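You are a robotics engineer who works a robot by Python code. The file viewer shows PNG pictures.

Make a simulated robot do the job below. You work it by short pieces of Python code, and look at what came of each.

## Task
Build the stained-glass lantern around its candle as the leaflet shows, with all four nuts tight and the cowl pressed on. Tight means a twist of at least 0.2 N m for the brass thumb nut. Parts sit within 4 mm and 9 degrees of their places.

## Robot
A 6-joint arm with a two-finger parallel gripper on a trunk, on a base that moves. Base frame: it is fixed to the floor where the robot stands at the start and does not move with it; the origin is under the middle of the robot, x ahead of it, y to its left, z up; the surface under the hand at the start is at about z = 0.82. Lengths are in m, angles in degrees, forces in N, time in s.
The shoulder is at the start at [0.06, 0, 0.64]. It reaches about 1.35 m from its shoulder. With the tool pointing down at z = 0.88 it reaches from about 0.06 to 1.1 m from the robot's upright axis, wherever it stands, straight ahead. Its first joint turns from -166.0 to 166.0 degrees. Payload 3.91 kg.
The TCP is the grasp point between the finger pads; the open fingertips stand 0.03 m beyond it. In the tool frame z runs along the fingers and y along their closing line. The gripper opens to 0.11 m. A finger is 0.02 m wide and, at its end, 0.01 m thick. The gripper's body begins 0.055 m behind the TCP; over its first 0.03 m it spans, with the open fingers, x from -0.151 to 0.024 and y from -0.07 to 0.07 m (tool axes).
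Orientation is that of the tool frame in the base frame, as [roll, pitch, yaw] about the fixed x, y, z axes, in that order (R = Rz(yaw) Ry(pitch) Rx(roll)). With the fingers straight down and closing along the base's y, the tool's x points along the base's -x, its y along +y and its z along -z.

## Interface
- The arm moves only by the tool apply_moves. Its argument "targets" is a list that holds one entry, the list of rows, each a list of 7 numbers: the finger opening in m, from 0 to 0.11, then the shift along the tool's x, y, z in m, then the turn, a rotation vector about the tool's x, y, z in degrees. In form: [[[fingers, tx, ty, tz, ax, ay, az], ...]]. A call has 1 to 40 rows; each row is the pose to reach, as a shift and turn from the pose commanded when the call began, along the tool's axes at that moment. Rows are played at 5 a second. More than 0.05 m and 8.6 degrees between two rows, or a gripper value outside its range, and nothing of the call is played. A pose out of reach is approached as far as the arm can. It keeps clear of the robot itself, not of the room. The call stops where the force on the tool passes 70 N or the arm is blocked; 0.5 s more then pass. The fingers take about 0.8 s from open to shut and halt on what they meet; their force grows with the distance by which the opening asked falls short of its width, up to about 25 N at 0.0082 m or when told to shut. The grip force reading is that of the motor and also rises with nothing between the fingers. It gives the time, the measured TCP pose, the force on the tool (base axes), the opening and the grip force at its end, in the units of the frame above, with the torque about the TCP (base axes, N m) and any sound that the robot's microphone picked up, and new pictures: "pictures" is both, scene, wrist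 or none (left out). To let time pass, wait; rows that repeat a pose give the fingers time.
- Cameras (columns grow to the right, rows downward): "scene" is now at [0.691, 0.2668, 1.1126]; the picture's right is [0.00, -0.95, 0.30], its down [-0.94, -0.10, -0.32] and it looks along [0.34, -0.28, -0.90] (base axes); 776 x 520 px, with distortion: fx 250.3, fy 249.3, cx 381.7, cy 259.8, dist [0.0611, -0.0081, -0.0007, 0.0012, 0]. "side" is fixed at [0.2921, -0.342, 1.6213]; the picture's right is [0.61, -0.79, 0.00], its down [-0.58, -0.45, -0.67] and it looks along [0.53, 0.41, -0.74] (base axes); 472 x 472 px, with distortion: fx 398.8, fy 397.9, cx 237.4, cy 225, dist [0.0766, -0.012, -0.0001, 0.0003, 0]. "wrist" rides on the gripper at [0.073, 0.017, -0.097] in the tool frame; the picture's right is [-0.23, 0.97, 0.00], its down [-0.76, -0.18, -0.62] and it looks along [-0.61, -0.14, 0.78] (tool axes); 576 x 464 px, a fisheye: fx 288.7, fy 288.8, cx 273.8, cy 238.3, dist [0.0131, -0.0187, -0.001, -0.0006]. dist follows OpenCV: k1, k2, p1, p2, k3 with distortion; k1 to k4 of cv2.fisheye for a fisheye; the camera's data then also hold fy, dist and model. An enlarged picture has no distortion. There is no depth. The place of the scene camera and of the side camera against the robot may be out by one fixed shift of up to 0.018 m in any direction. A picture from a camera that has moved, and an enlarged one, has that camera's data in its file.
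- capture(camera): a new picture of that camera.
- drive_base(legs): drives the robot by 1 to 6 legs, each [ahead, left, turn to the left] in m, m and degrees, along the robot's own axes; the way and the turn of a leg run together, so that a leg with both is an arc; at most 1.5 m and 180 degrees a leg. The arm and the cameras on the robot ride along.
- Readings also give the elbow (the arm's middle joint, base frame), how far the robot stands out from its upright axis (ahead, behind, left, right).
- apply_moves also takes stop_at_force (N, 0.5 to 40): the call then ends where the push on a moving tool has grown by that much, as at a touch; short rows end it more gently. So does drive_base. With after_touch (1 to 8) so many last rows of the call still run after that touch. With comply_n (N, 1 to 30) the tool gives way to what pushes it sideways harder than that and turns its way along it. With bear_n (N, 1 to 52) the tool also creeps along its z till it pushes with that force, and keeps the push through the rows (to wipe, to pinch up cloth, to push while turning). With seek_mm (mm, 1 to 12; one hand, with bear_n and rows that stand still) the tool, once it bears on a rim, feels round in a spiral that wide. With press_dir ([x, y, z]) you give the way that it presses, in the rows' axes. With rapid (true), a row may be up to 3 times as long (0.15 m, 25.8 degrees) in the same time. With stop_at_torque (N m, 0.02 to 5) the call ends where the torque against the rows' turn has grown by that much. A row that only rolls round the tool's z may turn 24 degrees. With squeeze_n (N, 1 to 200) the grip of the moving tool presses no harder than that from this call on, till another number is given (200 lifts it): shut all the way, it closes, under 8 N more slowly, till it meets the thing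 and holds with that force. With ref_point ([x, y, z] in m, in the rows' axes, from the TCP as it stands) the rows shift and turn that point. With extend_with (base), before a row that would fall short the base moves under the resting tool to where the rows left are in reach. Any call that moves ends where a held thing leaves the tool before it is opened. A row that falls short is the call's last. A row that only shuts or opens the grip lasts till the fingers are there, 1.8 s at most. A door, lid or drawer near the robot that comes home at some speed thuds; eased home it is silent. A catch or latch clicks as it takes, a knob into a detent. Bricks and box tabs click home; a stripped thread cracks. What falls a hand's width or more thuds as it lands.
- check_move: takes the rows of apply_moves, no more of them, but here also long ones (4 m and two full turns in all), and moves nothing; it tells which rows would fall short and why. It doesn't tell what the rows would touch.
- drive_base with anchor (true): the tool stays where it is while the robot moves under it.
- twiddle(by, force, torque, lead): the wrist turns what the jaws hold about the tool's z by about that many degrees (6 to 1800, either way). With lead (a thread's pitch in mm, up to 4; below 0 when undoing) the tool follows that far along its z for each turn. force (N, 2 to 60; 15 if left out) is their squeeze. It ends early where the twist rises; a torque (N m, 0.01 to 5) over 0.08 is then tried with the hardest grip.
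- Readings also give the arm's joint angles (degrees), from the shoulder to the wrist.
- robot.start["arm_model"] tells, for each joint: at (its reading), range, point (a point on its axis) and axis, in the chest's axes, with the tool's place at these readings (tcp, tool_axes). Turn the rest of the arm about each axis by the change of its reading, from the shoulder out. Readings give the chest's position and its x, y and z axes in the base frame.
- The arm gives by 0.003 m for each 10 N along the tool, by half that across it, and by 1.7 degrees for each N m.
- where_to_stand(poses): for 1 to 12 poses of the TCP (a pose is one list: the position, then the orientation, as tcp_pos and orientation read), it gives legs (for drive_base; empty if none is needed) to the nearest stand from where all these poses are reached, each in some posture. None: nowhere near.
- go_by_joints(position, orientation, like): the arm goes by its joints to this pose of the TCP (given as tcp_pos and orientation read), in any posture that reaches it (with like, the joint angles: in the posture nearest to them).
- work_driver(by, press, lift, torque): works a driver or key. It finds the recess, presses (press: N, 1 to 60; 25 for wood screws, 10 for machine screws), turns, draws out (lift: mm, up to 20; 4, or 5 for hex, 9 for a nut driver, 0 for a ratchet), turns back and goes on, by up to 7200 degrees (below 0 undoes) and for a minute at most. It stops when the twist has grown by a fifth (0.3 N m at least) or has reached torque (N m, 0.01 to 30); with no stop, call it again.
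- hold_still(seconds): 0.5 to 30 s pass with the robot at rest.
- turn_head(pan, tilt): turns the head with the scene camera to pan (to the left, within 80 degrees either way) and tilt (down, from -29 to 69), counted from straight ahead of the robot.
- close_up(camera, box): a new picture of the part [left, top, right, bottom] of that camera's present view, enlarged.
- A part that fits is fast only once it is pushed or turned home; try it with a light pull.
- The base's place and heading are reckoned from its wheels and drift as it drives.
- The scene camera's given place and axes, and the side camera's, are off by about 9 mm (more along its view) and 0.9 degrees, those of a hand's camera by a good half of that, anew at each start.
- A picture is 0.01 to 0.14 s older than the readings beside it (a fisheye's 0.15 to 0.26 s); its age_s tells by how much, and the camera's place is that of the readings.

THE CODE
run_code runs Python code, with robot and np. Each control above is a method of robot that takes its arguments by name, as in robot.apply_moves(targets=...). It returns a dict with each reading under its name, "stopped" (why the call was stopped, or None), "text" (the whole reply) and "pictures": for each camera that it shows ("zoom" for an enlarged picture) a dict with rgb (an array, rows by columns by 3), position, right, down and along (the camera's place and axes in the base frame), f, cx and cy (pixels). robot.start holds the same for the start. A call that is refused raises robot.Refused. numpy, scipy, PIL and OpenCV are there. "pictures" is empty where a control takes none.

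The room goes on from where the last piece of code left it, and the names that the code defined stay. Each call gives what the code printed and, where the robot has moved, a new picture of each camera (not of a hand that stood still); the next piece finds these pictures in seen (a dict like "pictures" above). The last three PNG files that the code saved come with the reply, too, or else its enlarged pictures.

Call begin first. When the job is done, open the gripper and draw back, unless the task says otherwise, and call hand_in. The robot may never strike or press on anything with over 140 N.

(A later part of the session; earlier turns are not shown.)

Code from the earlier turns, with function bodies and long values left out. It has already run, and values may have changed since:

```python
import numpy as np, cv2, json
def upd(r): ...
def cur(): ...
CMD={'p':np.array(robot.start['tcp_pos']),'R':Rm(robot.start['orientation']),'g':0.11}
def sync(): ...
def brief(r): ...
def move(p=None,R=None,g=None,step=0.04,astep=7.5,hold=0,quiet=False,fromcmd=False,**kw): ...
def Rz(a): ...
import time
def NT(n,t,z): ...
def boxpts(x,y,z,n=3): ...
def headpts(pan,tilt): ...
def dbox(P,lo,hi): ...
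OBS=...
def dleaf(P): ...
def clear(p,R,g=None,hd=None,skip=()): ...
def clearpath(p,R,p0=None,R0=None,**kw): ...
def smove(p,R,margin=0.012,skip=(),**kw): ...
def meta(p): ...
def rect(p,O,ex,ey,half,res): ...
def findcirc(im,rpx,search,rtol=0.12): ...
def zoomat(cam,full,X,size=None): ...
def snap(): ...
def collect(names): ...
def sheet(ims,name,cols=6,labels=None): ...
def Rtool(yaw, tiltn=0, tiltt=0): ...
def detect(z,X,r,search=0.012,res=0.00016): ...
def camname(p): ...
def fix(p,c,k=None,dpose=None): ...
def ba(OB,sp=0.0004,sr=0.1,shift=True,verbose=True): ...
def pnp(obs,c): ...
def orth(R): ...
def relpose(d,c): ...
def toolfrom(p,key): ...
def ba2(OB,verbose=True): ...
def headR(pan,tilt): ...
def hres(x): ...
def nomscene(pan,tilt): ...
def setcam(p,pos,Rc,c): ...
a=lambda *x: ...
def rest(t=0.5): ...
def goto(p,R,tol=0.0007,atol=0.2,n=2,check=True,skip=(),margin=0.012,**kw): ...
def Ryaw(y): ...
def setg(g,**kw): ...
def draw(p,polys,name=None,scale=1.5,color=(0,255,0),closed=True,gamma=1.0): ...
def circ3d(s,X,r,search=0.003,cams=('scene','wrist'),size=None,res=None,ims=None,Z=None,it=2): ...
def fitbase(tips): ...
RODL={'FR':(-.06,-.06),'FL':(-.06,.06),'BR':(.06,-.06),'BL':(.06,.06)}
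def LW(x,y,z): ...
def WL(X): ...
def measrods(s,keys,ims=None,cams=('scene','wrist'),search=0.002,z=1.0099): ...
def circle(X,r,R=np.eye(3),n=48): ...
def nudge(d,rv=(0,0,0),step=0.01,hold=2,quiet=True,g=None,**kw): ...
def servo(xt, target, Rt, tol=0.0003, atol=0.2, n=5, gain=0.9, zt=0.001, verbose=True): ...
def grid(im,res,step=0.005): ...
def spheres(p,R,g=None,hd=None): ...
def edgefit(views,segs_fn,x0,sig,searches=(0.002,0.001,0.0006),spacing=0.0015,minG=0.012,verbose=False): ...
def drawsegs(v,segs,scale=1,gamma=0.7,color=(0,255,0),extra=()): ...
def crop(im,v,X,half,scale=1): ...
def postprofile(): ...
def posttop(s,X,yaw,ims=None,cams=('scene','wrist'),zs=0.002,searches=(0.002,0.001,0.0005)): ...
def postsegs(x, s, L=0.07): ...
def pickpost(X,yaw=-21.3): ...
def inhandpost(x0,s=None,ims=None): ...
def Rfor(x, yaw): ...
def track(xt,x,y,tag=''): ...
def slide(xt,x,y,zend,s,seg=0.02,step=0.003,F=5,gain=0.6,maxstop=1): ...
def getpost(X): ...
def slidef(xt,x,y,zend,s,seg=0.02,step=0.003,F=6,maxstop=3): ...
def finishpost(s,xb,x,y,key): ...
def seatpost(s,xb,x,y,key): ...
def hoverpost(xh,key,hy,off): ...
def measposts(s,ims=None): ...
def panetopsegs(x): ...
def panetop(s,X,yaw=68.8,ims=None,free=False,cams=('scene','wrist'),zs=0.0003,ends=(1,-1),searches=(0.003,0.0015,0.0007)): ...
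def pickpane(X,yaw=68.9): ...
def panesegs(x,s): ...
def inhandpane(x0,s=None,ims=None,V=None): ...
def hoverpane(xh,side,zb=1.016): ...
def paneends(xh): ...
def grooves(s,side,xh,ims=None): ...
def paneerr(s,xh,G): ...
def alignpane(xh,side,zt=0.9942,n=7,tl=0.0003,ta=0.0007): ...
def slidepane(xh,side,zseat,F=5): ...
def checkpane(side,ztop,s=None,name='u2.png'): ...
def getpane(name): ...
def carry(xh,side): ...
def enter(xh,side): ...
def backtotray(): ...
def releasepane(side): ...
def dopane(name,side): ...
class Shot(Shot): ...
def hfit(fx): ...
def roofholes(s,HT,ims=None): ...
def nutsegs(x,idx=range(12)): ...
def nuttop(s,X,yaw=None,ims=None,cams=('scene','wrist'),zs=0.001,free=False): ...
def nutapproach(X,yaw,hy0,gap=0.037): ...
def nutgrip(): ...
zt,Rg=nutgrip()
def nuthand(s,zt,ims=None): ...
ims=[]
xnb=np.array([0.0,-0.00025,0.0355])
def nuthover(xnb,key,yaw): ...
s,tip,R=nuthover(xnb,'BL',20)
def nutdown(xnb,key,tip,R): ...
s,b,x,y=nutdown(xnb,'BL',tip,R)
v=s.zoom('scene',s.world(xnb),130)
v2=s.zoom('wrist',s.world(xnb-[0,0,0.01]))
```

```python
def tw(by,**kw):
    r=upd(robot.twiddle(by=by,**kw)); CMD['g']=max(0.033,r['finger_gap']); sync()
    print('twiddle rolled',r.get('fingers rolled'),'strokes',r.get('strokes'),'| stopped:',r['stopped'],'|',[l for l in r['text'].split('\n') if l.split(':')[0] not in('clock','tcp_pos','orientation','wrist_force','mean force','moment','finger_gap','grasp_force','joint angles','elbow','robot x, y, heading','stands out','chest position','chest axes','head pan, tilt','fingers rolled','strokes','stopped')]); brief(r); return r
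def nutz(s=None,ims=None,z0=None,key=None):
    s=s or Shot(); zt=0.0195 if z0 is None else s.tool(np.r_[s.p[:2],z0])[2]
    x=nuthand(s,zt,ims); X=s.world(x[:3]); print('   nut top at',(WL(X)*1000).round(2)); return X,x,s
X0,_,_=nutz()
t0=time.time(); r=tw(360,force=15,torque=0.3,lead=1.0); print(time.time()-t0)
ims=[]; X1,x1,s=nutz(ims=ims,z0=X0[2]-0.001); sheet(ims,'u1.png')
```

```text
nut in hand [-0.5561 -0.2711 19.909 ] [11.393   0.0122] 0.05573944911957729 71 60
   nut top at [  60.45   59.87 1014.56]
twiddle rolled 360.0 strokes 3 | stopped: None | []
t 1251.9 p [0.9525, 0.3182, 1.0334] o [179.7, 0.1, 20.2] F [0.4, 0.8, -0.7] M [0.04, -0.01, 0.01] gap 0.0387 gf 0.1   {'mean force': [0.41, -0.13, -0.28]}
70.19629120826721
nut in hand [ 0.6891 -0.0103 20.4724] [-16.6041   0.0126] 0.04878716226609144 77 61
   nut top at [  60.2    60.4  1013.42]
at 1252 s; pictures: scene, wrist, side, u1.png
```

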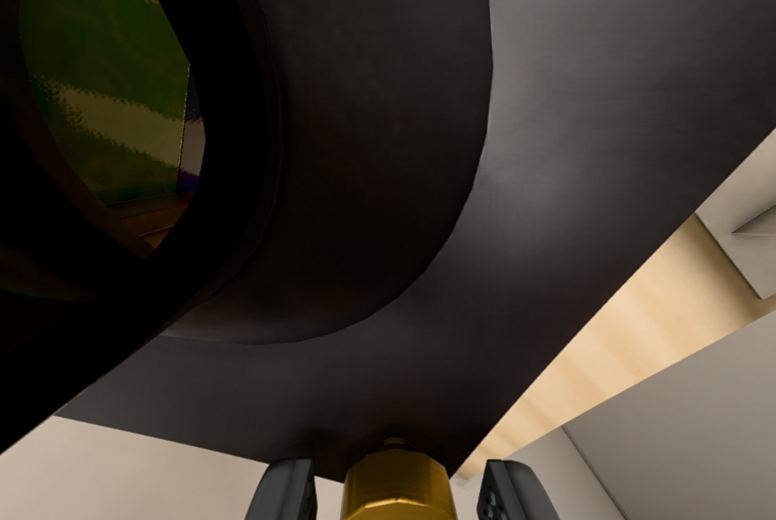

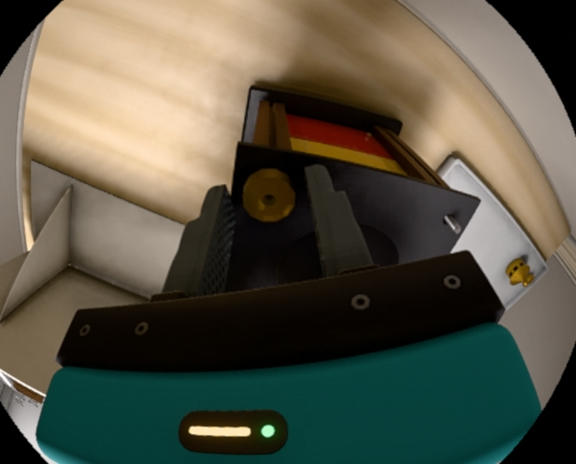

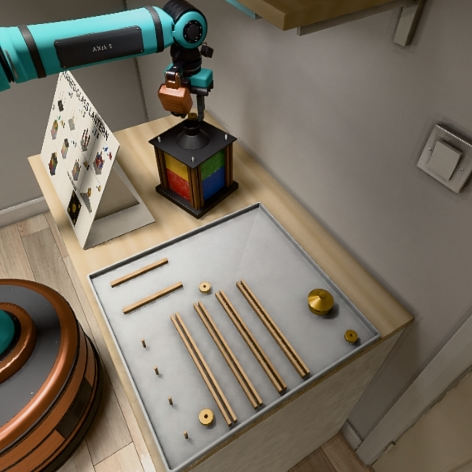

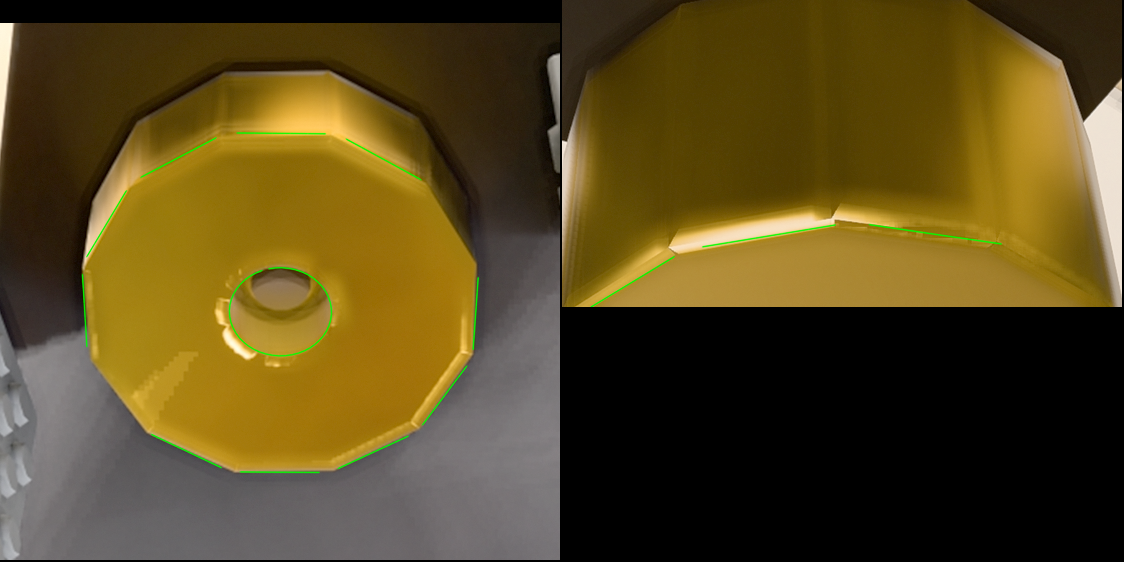

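```python
import inspect
print(cur())
```

```text
(array([0.9525, 0.3182, 1.0334]), array([[ 0.9385,  0.3453,  0.0002],
       [ 0.3453, -0.9385, -0.0055],
       [-0.0017,  0.0052, -1.    ]]))
at 1252 s; pictures: none, as the robot has not moved
```

```python
p,R=cur()
r=move(p,Ryaw(-70),astep=7.5,quiet=True); r=move(p,Ryaw(20.2),astep=7.5,hold=2); 
s=Shot(); ims=[]; X,x,s=nutz(s,ims,1.0134); print(WL(s.p)*1000); sheet(ims,'s.png')
```

```text
t 1258.6 p [0.9532, 0.3173, 1.0337] o [179.9, 0.0, -159.6] F [1.0, 0.4, 0.9] M [0.0, 0.02, -0.03] gap 0.0387 gf 0.0   {'mean force': [-0.19, 0.22, -0.02]}
nut in hand [ 0.8916 -0.6378 19.5502] [12.3221  0.0122] 0.039152836605953915 72 63
   nut top at [  60.24   59.52 1013.86]
[  60.8098   60.4364 1033.4149]
at 1259 s; pictures: scene, wrist, side, s.png
```

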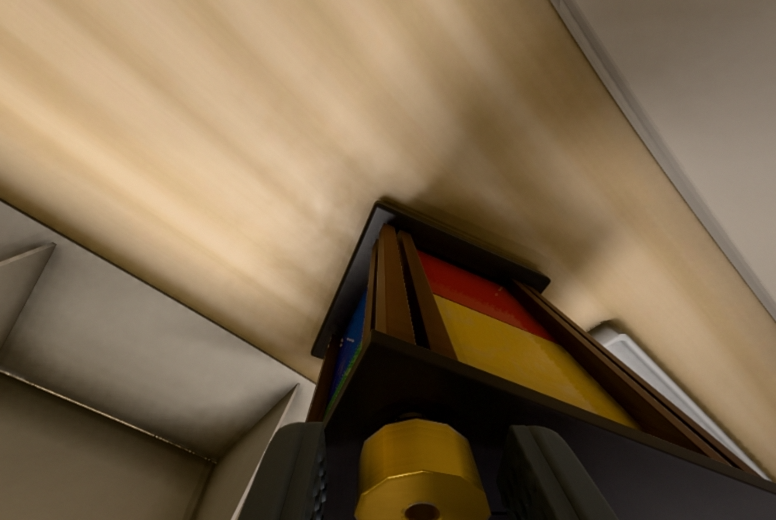

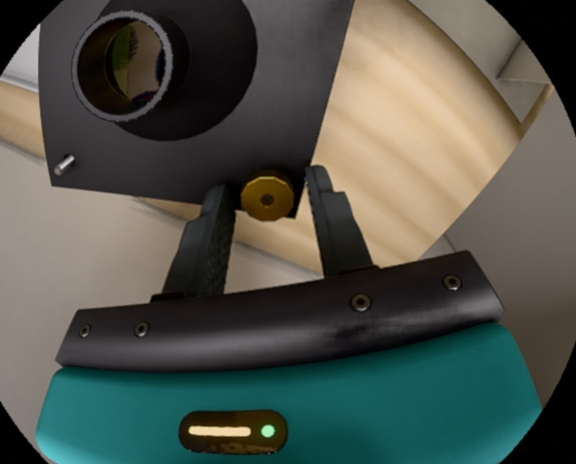

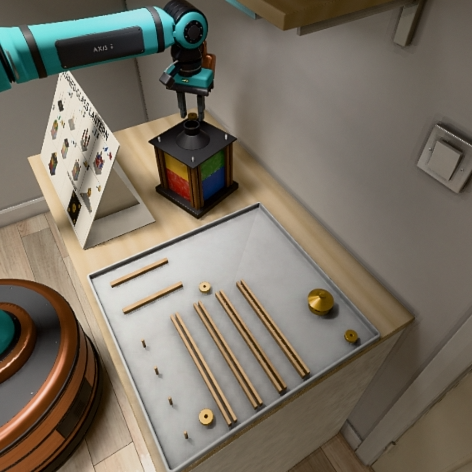

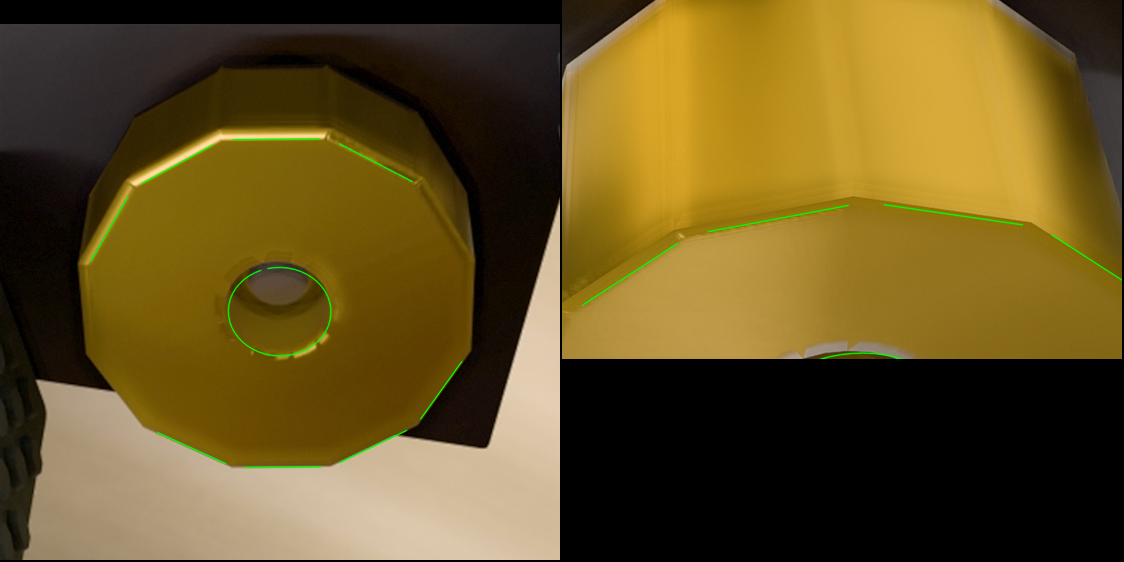

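```python
s=servo([0,0,0],LW(0.0602,0.0596,1.0332),Ryaw(20.2),tol=0.0005,atol=0.3,n=4,gain=0.7,zt=0.0008)
print(WL(s.p)*1000)
r=tw(720,force=15,torque=0.3,lead=1.0); print(r['text'])
ims=[]; X,x,s=nutz(None,ims,1.012); sheet(ims,'s.png')
```

```text
servo [-0.65 -0.8  -0.25] [-0.04  0.   -0.21]
  servo [-0.65 -0.8  -0.25] [-0.04  0.   -0.21]
  servo [ 0.64 -0.57 -0.4 ] [-0.06 -0.03 -0.22]
  servo [ 0.25  0.23 -0.34] [-0.04  0.01 -0.21]
[  59.9591   59.3534 1033.5421]
twiddle rolled 720.0 strokes 5 | stopped: None | []
t 1302.1 p [0.953, 0.3181, 1.0316] o [179.8, 0.2, 20.3] F [-0.1, -0.2, -0.5] M [0.0, 0.01, 0.05] gap 0.0383 gf 0.0   {'mean force': [-0.67, -0.41, -0.63]}
clock: 1302.1
tcp_pos: [0.953, 0.3181, 1.0316]
orientation: [179.8, 0.2, 20.3]
wrist_force: [-0.1, -0.2, -0.5]
mean force: [-0.67, -0.41, -0.63]
moment: [0.0, 0.01, 0.05]
finger_gap: 0.0383
grasp_force: 0.0
joint angles: [-2.1, 12.5, 0.0, 79.1, -0.3, 88.3, 139.1]
elbow: [0.4344, 0.5099, 1.21]
robot x, y, heading: [0.2165, 0.5983, -22.8]
stands out: [0.877, 0.305, 0.305, 0.305]
chest position: [0.2753, 0.5749, 0.6389]
chest axes: [[0.922, -0.3872, -0.0041], [0.3872, 0.922, -0.0001], [0.0038, -0.0015, 1.0]]
head pan, tilt: [-0.1, 22.0]
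fingers rolled: 720.0
strokes: 5
nut in hand [-0.4878 -0.1435 19.5948] [-7.7759  0.0126] 0.03763597424900131 77 62
   nut top at [  60.05   60.38 1011.71]
at 1303 s; pictures: scene, wrist, side, s.png
```

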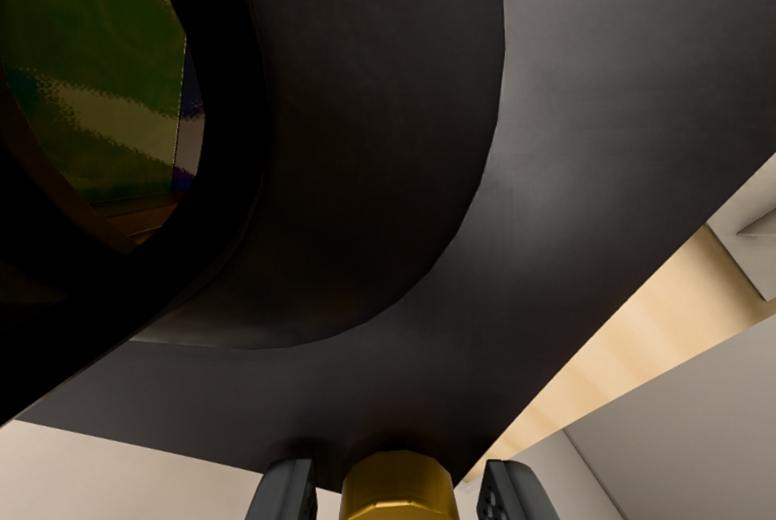

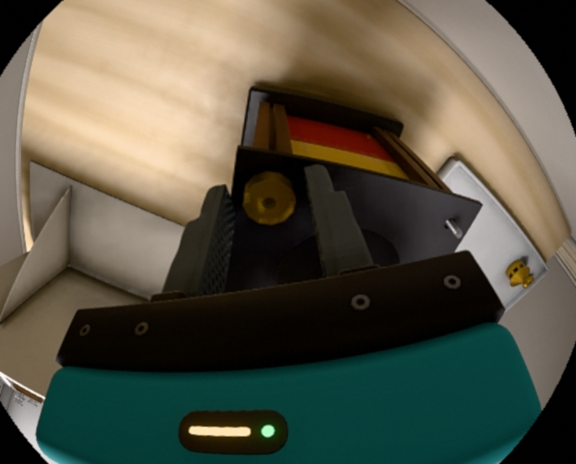

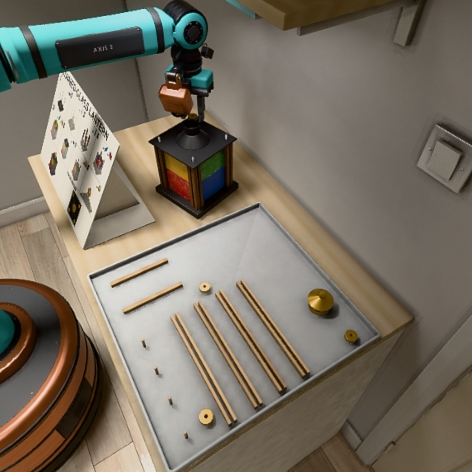

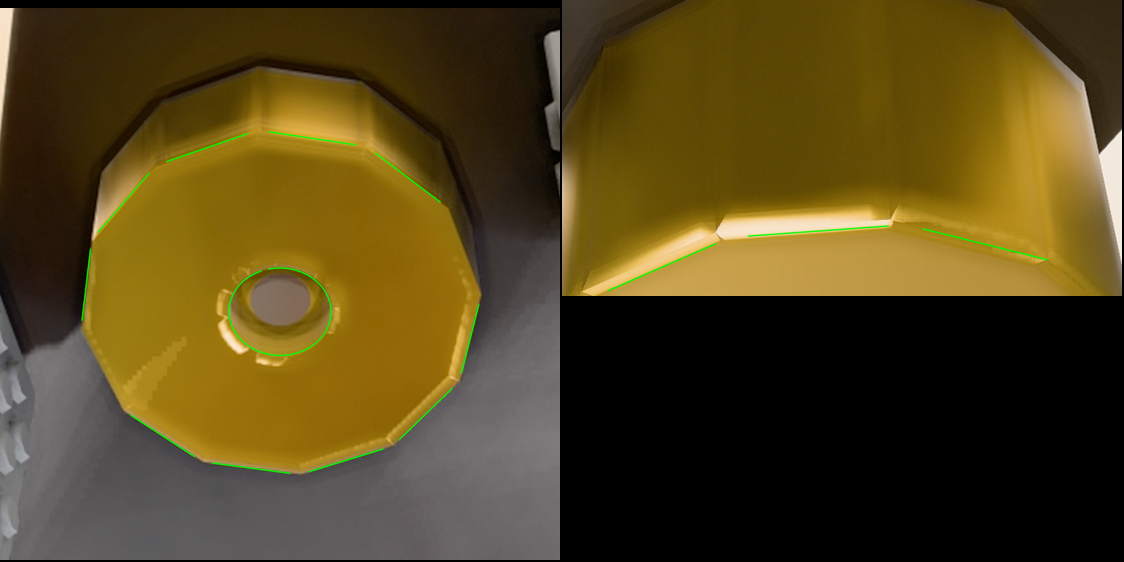

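```python
def rollto(y):
    p,R=cur(); y0=np.degrees(np.arctan2(-R[1,0],-R[0,0]))
    while y0>60: y0-=360
    n=int(np.ceil(abs(y-y0)/80))
    for i in range(1,n+1): r=move(p,Ryaw(y0+(y-y0)*i/n),astep=7.5,hold=2 if i==n else 0,quiet=True)
    return r
rollto(20.2)
s=servo([0,0,0],LW(0.0602,0.0599,1.0316),Ryaw(20.2),tol=0.0005,atol=0.3,n=4,gain=0.7,zt=0.0008)
r=tw(360,force=15,torque=0.3,lead=1.0)
ims=[]; X,x,s=nutz(None,ims,1.011); sheet(ims,'s.png')
```

```text
servo [-1.31 -1.    1.89] [-0.24  0.27  0.13]
  servo [-1.26  0.48  0.29] [-0.25  0.26  0.17]
  servo [-0.06 -0.66  0.49] [ 0.47 -0.07 -0.39]
  servo [ 0.86  0.09 -0.51] [-0.19  0.13  0.15]
  servo [ 0.03 -0.47  0.34] [-0.21  0.13  0.18]
twiddle rolled 360.0 strokes 4 | stopped: None | []
t 1341.3 p [0.9531, 0.3179, 1.0309] o [179.7, -0.1, 20.1] F [-0.2, 0.4, -0.4] M [0.02, 0.01, -0.03] gap 0.0373 gf 0.0   {'mean force': [0.26, -0.22, -0.7]}
nut in hand [ 0.4357  0.0423 20.1384] [2.6434 0.0126] 0.040747897416125625 78 61
   nut top at [  60.56   60.42 1010.74]
at 1342 s; pictures: scene, wrist, side, s.png
```

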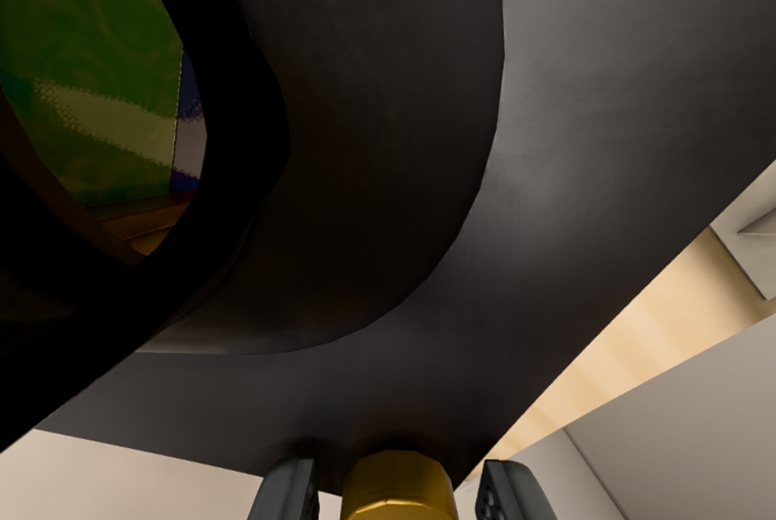

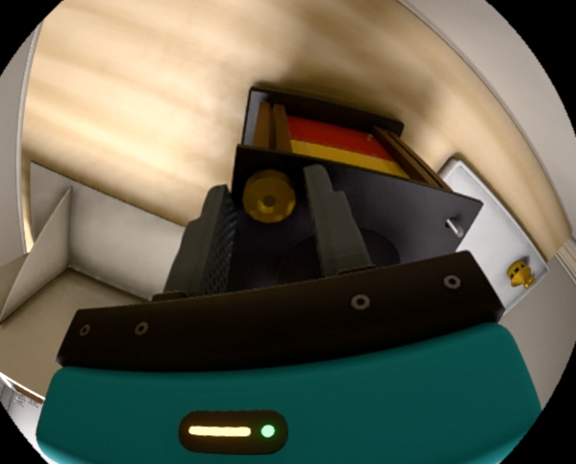

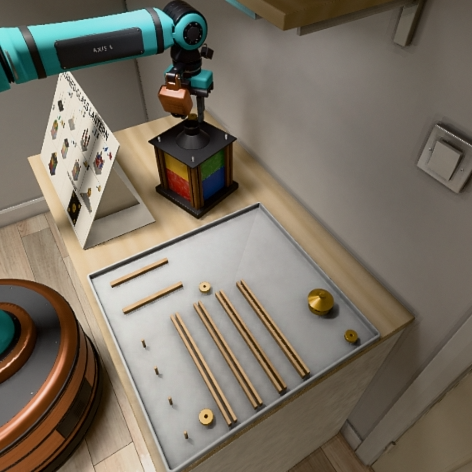

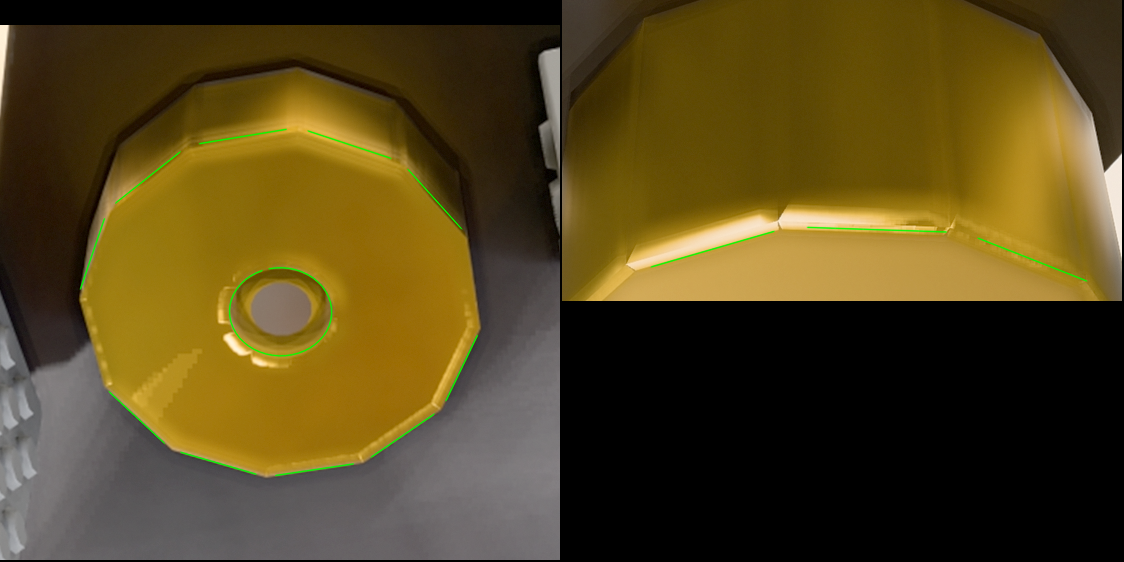

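```python
rollto(20.2)
p,R=cur()
nudge([0,0,0.02],step=0.005,stop_at_force=4)
d=-R[:,0]; d[2]=0
nudge(d*0.03,step=0.01,stop_at_force=4)
s=Shot(); ims=[]
for c in('scene','wrist','side'):
    v=s.zoom(c,LW(0.06,0.06,1.0))
    if v is not None:
        ims.append(crop(drawsegs(v,[],extra=[circle(LW(0.06,0.06,0.9962),0.007,np.eye(3))]),v,LW(0.06,0.06,1.002),280))
sheet(ims,'s.png')
```

```text
Traceback (most recent call last):
  File "code104", line 8, in <module>
    v=s.zoom(c,LW(0.06,0.06,1.0))
  File "code29", line 24, in zoom
    z=zoomat(c,s.c[c],X,size)
               ~~~^^^
KeyError: 'side'
at 1353 s; pictures: scene, wrist, side, 2462_zoom.png, 2463_zoom.png
```

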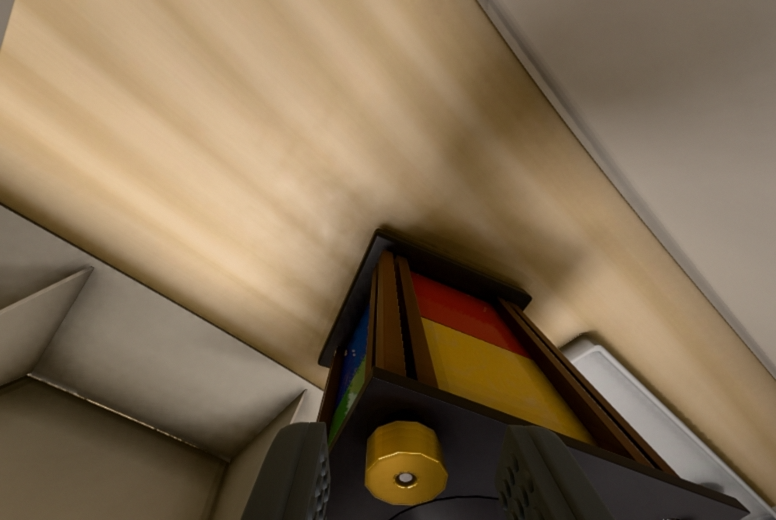

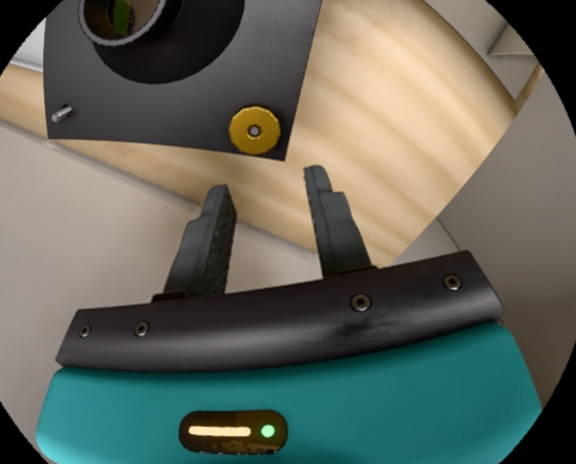

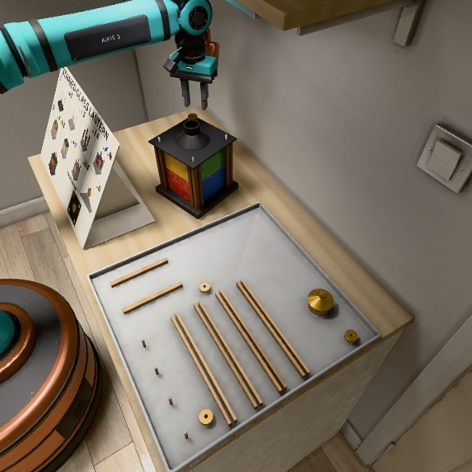

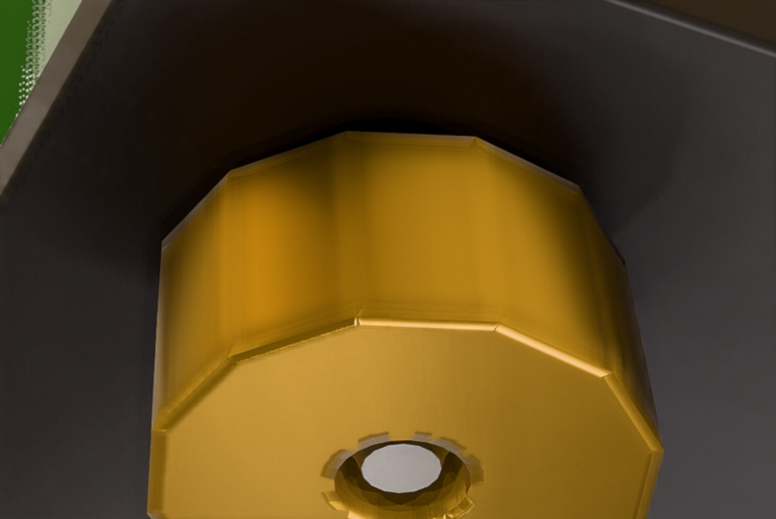

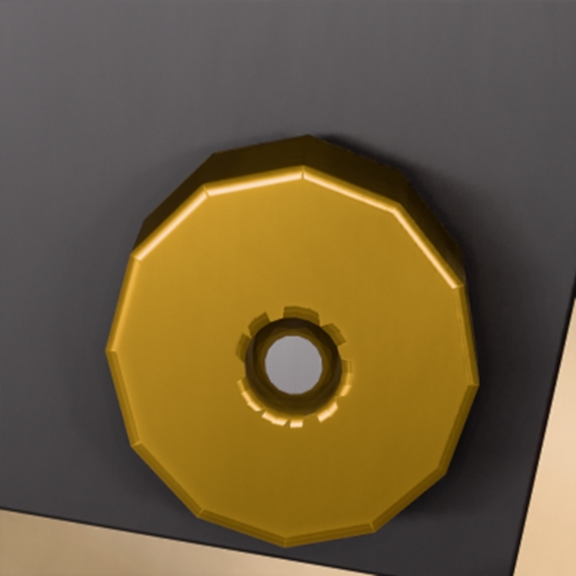

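```python
print(s.tool(s.s['position']) if isinstance(s.s,dict) else s.s)
p,R=cur(); R2=Ryaw(60)
tgt=LW(0.06,0.06,1.04)+0.075*np.array([np.cos(np.radians(60)),np.sin(np.radians(60)),0])
print(clear(tgt,R2))
smove(tgt+[0,0,0.01],R2,step=0.02)
smove(tgt-[0,0,0.03],R2,step=0.01,hold=2)
s=Shot(); ims=[]
print(s.s['position'])
for c in('scene','wrist'):
    v=s.zoom(c,LW(0.06,0.06,1.0))
    if v is not None:
        ims.append(crop(drawsegs(v,[],extra=[circle(LW(0.06,0.06,0.9962),0.007,np.eye(3))]),v,LW(0.06,0.06,1.002),280))
sheet(ims,'s.png')
```

```text
[-0.0626  0.0082 -0.0085]
[(0.036, 'fing', 'rods'), (0.086, 'body', 'rods'), (0.091, 'fore', 'led')]
Traceback (most recent call last):
  File "code105", line 5, in <module>
    smove(tgt+[0,0,0.01],R2,step=0.02)
    ~~~~~^^^^^^^^^^^^^^^^^^^^^^^^^^^^^
  File "code16", line 59, in smove
    if c[0]<margin: raise RuntimeError('clearance %s'%(c,))
                    ^^^^^^^^^^^^^^^^^^^^^^^^^^^^^^^^^^^^^^^
RuntimeError: clearance (0.009, 'fing', 'rods', np.float64(0.0))
at 1353 s; pictures: none, as the robot has not moved
```

```python
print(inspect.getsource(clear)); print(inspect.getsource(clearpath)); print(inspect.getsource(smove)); print(OBS)
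print(s.p, s.s['position'], s.tool(s.s['position']), s.w['position'])
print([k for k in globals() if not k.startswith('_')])
```

```text
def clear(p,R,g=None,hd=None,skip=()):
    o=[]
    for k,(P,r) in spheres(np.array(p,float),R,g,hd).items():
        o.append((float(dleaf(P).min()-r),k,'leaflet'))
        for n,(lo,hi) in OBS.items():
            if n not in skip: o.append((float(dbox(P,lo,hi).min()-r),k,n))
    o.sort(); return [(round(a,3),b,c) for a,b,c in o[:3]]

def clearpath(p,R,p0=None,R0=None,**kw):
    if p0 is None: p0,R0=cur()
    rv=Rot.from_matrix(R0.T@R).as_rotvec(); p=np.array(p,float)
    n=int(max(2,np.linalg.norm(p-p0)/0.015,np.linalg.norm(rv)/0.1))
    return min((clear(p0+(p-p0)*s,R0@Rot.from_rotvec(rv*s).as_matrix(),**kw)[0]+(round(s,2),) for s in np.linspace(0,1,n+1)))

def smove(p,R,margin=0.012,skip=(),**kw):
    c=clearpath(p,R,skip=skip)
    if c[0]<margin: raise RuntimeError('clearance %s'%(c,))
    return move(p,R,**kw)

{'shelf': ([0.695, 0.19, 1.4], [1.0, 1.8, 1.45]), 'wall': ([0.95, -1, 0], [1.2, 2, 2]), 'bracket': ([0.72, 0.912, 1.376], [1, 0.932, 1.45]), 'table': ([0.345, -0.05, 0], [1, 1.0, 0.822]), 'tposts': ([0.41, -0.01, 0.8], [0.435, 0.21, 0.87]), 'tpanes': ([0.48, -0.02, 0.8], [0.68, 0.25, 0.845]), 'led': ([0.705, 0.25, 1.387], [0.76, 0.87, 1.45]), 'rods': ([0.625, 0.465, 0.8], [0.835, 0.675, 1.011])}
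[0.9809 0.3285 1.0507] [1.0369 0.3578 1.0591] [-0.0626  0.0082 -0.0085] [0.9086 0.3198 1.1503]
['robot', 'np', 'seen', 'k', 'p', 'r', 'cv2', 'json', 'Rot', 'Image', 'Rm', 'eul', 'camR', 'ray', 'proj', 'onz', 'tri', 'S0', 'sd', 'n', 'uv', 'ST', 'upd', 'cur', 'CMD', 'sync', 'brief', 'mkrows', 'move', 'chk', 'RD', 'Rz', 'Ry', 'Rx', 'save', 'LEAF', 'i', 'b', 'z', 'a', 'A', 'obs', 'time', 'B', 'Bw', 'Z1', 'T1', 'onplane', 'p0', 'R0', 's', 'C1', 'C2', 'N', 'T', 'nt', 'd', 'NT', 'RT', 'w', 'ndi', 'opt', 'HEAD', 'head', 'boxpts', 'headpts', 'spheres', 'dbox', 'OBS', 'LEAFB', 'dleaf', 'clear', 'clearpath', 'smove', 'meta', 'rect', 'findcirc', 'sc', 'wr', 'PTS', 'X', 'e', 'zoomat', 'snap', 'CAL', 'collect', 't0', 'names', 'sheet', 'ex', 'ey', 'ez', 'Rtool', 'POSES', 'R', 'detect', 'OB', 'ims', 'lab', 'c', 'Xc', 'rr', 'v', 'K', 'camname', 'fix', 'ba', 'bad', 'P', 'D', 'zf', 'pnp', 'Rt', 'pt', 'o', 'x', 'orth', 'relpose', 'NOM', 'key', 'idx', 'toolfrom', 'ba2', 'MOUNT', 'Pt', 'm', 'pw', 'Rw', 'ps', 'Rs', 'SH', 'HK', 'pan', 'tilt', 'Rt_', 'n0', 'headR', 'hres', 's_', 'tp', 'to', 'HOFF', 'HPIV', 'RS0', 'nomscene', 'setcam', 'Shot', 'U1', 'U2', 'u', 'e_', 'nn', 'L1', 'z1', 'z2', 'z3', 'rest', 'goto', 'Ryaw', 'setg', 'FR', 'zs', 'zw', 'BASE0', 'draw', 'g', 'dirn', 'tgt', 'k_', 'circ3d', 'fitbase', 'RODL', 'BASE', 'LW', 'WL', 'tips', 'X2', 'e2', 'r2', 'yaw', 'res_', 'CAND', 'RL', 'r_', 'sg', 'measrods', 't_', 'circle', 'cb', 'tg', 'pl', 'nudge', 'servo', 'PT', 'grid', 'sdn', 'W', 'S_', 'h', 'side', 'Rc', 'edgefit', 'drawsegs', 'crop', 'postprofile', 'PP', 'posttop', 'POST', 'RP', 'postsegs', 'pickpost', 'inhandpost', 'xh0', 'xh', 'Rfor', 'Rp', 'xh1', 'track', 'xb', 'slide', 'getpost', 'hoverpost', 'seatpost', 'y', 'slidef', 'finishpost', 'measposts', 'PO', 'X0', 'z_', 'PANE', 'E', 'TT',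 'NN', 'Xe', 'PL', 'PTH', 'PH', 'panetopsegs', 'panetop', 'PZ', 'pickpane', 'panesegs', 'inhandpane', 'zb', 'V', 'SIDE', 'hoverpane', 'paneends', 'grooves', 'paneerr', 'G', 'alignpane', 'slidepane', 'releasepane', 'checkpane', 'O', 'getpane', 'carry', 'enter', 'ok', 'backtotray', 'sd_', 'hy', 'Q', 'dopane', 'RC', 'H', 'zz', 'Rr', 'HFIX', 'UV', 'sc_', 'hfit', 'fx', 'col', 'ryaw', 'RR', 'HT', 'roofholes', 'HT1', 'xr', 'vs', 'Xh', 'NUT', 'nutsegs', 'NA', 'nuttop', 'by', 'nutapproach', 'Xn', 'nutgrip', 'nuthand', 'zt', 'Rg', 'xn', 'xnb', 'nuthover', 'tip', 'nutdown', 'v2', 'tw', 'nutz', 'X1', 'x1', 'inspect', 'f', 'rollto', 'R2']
at 1353 s; pictures: none, as the robot has not moved
```

```python
smove(tgt+[0,0,0.01],R2,step=0.02,margin=0.005)
smove(tgt-[0,0,0.03],R2,step=0.01,hold=2)
s=Shot(); ims=[]
print(s.s['position'])
for c in('scene','wrist'):
    v=s.zoom(c,LW(0.06,0.06,1.0))
    if v is not None:
        ims.append(crop(drawsegs(v,[],extra=[circle(LW(0.06,0.06,0.9962),0.007,np.eye(3))]),v,LW(0.06,0.06,1.002),280))
sheet(ims,'s.png')
```

```text
t 1354.3 p [0.9899, 0.3825, 1.052] o [179.9, -0.4, -119.9] F [0.6, -0.6, 0.2] M [0.01, -0.02, -0.02] gap 0.0373 gf 0.1   {}
t 1355.9 p [0.9917, 0.3835, 1.0089] o [-179.7, 0.1, -119.9] F [-0.2, 0.5, -0.7] M [-0.02, -0.01, -0.01] gap 0.0373 gf 0.0   {'mean force': [0.58, -0.26, -0.18]}
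[1.0138 0.4452 1.0169]
at 1356 s; pictures: scene, wrist, side, s.png
```

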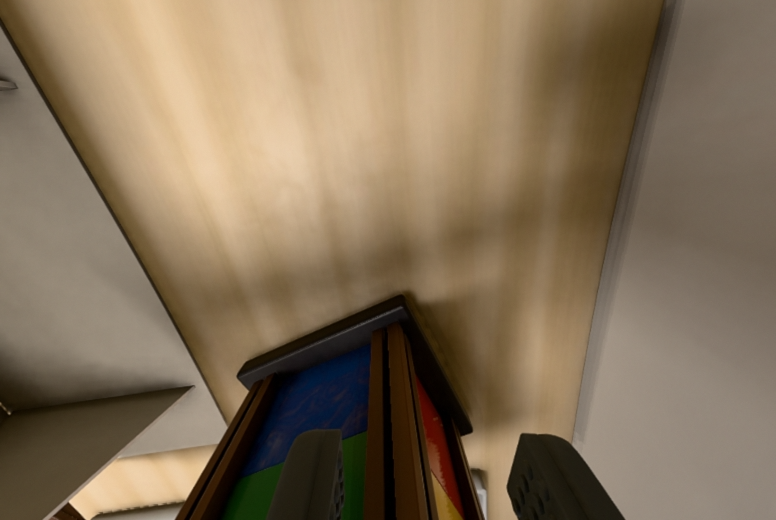

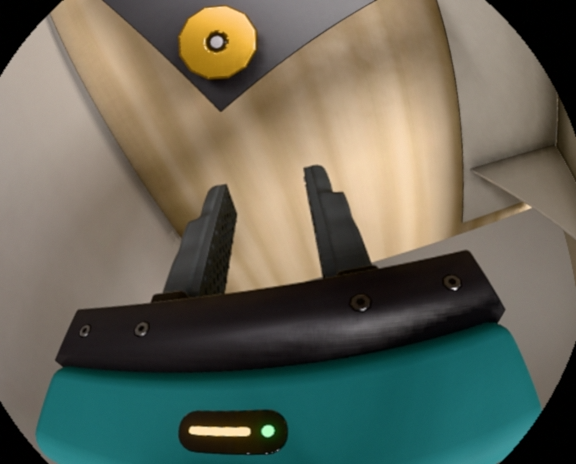

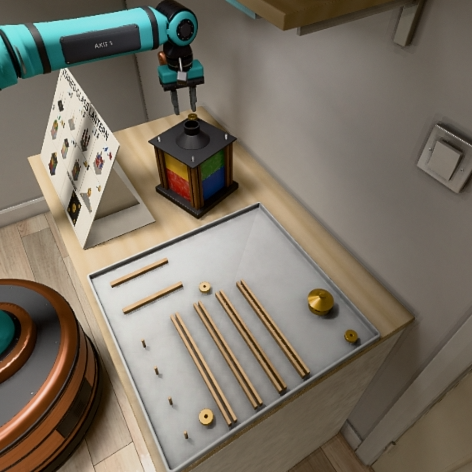

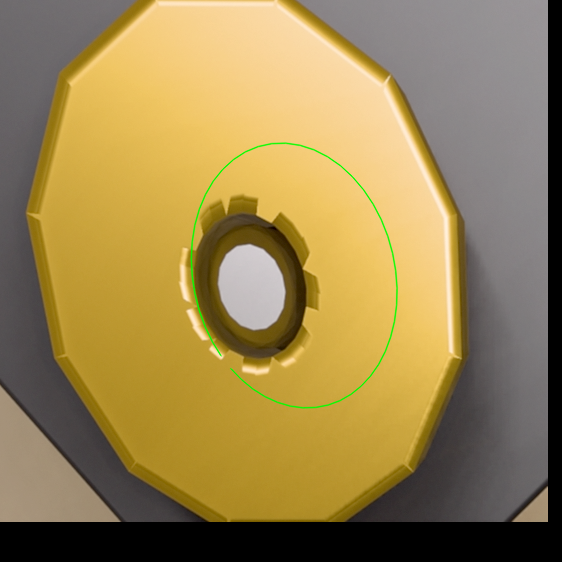

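```python
smove(tgt+[0,0,0.015],R2,step=0.02,quiet=True)
smove(LW(0.0602,0.0599,1.055),Ryaw(20.2),step=0.02,margin=0.005,hold=1)
r=move(LW(0.0602,0.0599,1.032),Ryaw(20.2),step=0.004,stop_at_force=3,hold=1)
s=servo([0,0,0],LW(0.0602,0.0599,1.031),Ryaw(20.2),tol=0.0005,atol=0.3,n=4,gain=0.7,zt=0.0008)
r=tw(360,force=15,torque=0.3,lead=1.0); print(r['text'])
ims=[]; X,x,s=nutz(None,ims,1.010); sheet(ims,'s.png')
```

```text
t 1359.2 p [0.9532, 0.3155, 1.0545] o [179.8, 0.1, -159.7] F [-0.1, -0.6, -0.3] M [-0.03, 0.01, 0.03] gap 0.0373 gf 0.0   {}
t 1360.9 p [0.9517, 0.3179, 1.0318] o [-179.7, 0.0, -159.6] F [1.2, 0.0, 0.7] M [0.0, 0.03, 0.01] gap 0.0373 gf 0.1   {}
  servo [ 0.85 -0.51 -0.3 ] [ 0.27  0.12 -0.16]
  servo [-0.31 -0.03  0.03] [ 0.3   0.14 -0.18]
  servo [0.84 0.4  0.43] [-0.26 -0.12  0.33]
  servo [-0.04 -0.61 -0.11] [ 0.22 -0.02 -0.19]
  servo [-1.03 -0.37 -0.12] [ 0.26  0.02 -0.15]
twiddle rolled 270.0 strokes 4 | stopped: the twist at the wrist rose to the torque asked for | []
t 1393.6 p [0.9526, 0.3169, 1.0303] o [-179.9, -0.1, 106.8] F [0.4, -0.3, 0.2] M [-0.03, 0.04, 0.01] gap 0.038 gf 0.0 STOP: the twist at the wrist rose to the torque asked for {'mean force': [0.26, 0.13, 0.17]}
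clock: 1393.6
tcp_pos: [0.9526, 0.3169, 1.0303]
orientation: [-179.9, -0.1, 106.8]
wrist_force: [0.4, -0.3, 0.2]
mean force: [0.26, 0.13, 0.17]
moment: [-0.03, 0.04, 0.01]
finger_gap: 0.038
grasp_force: 0.0
joint angles: [-2.0, 12.5, 0.0, 79.2, 0.1, 88.2, 52.4]
elbow: [0.4353, 0.5161, 1.2107]
robot x, y, heading: [0.2165, 0.5983, -22.8]
stands out: [0.885, 0.305, 0.305, 0.305]
chest position: [0.2753, 0.5749, 0.6389]
chest axes: [[0.922, -0.3872, -0.0041], [0.3872, 0.922, -0.0001], [0.0038, -0.0015, 1.0]]
head pan, tilt: [-0.1, 22.0]
fingers rolled: 270.0
strokes: 4
stopped: the twist at the wrist rose to the torque asked for
nut in hand [ 0.1961 -0.1186 19.5479] [-7.4734  0.0122] 0.07949653220677719 78 49
   nut top at [  59.93   59.66 1010.78]
at 1394 s; pictures: scene, wrist, side, s.png
```

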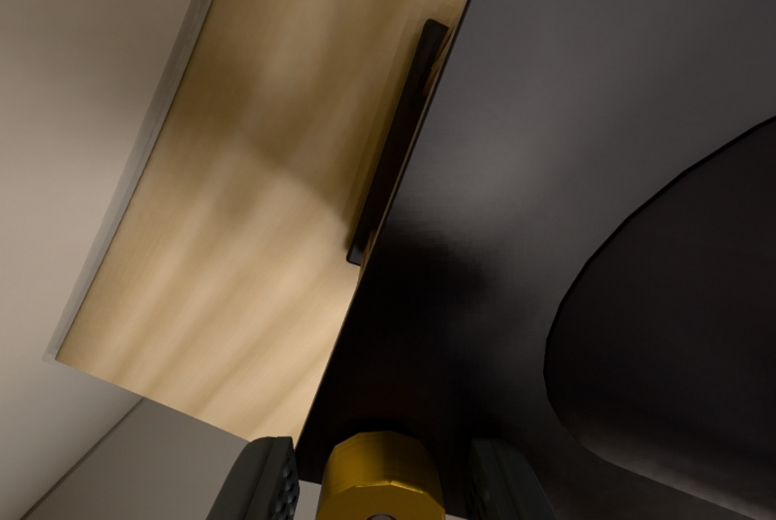

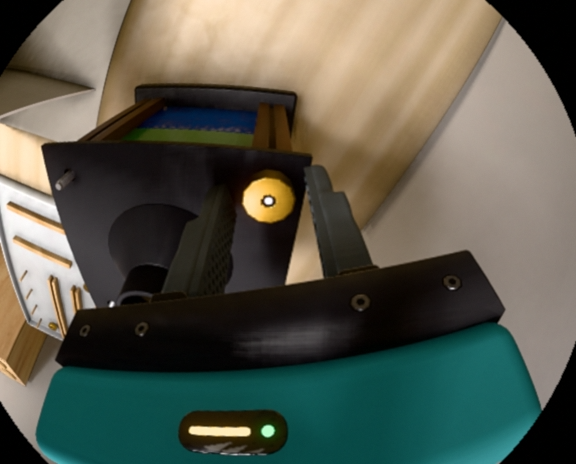

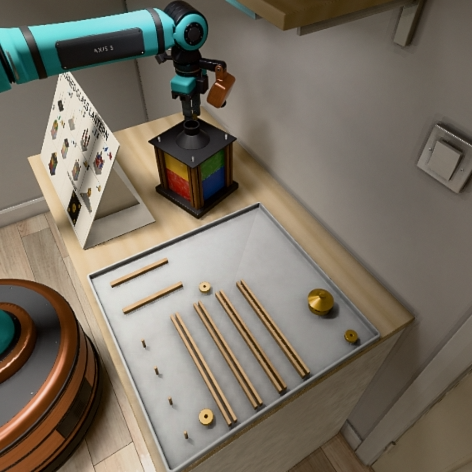

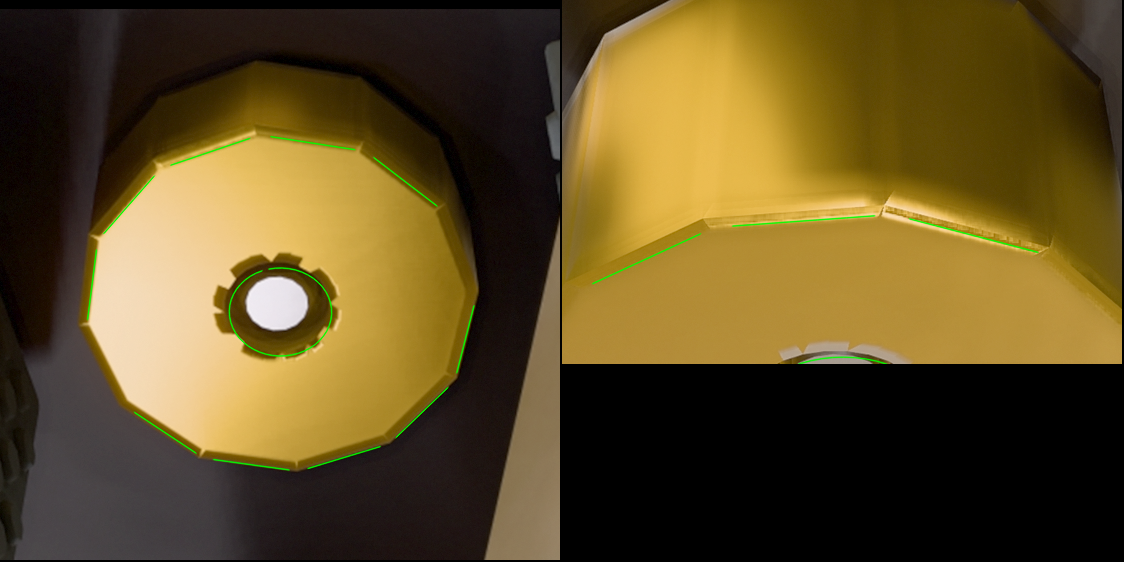

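```python
def hyaw(R=None):
    R=cur()[1] if R is None else R
    y=np.degrees(np.arctan2(-R[1,0],-R[0,0])); return y-360 if y>150 else y
def mz(n=4):
    return np.mean([upd(robot.hold_still(seconds=0.5))['moment'] for i in range(n)],0)
for key in RODL:
    print(key,[(y,)+clear(LW(*RODL[key],1.030),Ryaw(y),0.039,skip=('rods',))[0] for y in range(140,-200,-20)])
m0=mz(); print('zero',m0)
r=setg(0.0,squeeze_n=200); print('gripped',mz(), hyaw())
for i in range(8):
    r=upd(robot.apply_moves(targets=[[[0,0,0,0,0,0,0.5],[0,0,0,0,0,0,1.0],[0,0,0,0,0,0,1.0]]])); m=mz(3)
    print(i,round(hyaw(),2),m-m0,r['wrist_force'],r['finger_gap'])
    if abs(m[2]-m0[2])>0.26: break
```

```text
FR [(140, 0.039, 'head', 'leaflet'), (120, 0.04, 'head', 'leaflet'), (100, 0.061, 'head', 'leaflet'), (80, 0.08, 'body', 'leaflet'), (60, 0.085, 'body', 'leaflet'), (40, 0.08, 'body', 'leaflet'), (20, 0.083, 'wcam', 'leaflet'), (0, 0.057, 'wcam', 'leaflet'), (-20, 0.058, 'wcam', 'leaflet'), (-40, 0.063, 'wcam', 'leaflet'), (-60, 0.077, 'wcam', 'leaflet'), (-80, 0.087, 'body', 'leaflet'), (-100, 0.08, 'body', 'leaflet'), (-120, 0.085, 'body', 'leaflet'), (-140, 0.08, 'body', 'leaflet'), (-160, 0.078, 'head', 'leaflet'), (-180, 0.041, 'head', 'leaflet')]
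FL [(140, 0.007, 'head', 'leaflet'), (120, 0.007, 'head', 'leaflet'), (100, 0.022, 'head', 'leaflet'), (80, 0.041, 'body', 'leaflet'), (60, 0.042, 'body', 'leaflet'), (40, 0.041, 'body', 'leaflet'), (20, 0.033, 'wcam', 'leaflet'), (0, 0.031, 'wcam', 'leaflet'), (-20, 0.033, 'wcam', 'leaflet'), (-40, 0.035, 'wcam', 'leaflet'), (-60, 0.044, 'wcam', 'leaflet'), (-80, 0.042, 'body', 'leaflet'), (-100, 0.041, 'body', 'leaflet'), (-120, 0.042, 'body', 'leaflet'), (-140, 0.028, 'head', 'leaflet'), (-160, 0.008, 'head', 'leaflet'), (-180, 0.008, 'head', 'leaflet')]
BR [(140, 0.045, 'wcam', 'wall'), (120, 0.061, 'wcam', 'wall'), (100, 0.072, 'body', 'wall'), (80, 0.071, 'body', 'wall'), (60, 0.072, 'body', 'wall'), (40, 0.044, 'head', 'wall'), (20, 0.013, 'head', 'wall'), (0, 0.0, 'head', 'wall'), (-20, 0.002, 'head', 'wall'), (-40, 0.0, 'head', 'wall'), (-60, 0.009, 'head', 'wall'), (-80, 0.037, 'head', 'wall'), (-100, 0.071, 'body', 'wall'), (-120, 0.072, 'body', 'wall'), (-140, 0.062, 'wcam', 'wall'), (-160, 0.042, 'wcam', 'wall'), (-180, 0.034, 'wcam', 'wall')]
BL [(140, 0.085, 'wcam', 'wall'), (120, 0.099, 'fore', 'led'), (100, 0.099, 'fore', 'led'), (80, 0.099, 'fore', 'led'), (60, 0.099, 'fore', 'led'), (40, 0.083, 'head', 'wall'), (20, 0.053, 'head', 'wall'), (0, 0.038, 'head', 'wall'), (-20, 0.041, 'head', 'wall'), (-40, 0.037, 'head', 'wall'), (-60, 0.048, 'head', 'wall'), (-80, 0.076, 'head', 'wall'), (-100, 0.099, 'fore', 'led'), (-120, 0.099, 'fore', 'led'), (-140, 0.099, 'fore', 'led'), (-160, 0.081, 'wcam', 'wall'), (-180, 0.074, 'wcam', 'wall')]
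zero [-0.005  -0.0075 -0.0075]
t 1397.1 p [0.9527, 0.317, 1.0305] o [-179.9, -0.1, 106.8] F [0.7, -0.6, 0.6] M [-0.03, -0.05, 0.01] gap 0.0236 gf 24.8   {'mean force': [1.1, -0.47, -0.32]}
gripped [-0.02   -0.0175  0.    ] -73.20000000000002
0 -73.6 [-0.015  -0.0192  0.0842] [0.8, -0.8, 0.8] 0.0236
1 -75.0 [ 0.0217 -0.0525  0.0942] [-1.2, 3.4, -0.9] 0.0236
2 -75.9 [ 0.005  -0.0125  0.1142] [-0.4, -0.3, -2.2] 0.0236
3 -76.8 [-0.0217  0.0108  0.0775] [0.8, -2.4, -2.8] 0.0236
4 -78.0 [-0.0117  0.1108  0.1142] [0.5, -0.1, -3.1] 0.0236
5 -78.9 [ 0.0217 -0.0425  0.1108] [-1.5, 2.2, -3.7] 0.0236
6 -79.7 [ 0.0383 -0.0525  0.1008] [2.9, 1.6, 0.3] 0.0236
7 -80.8 [ 0.0117 -0.0358  0.1142] [-0.9, 2.3, -0.5] 0.0236
at 1418 s; pictures: scene, wrist, side
```

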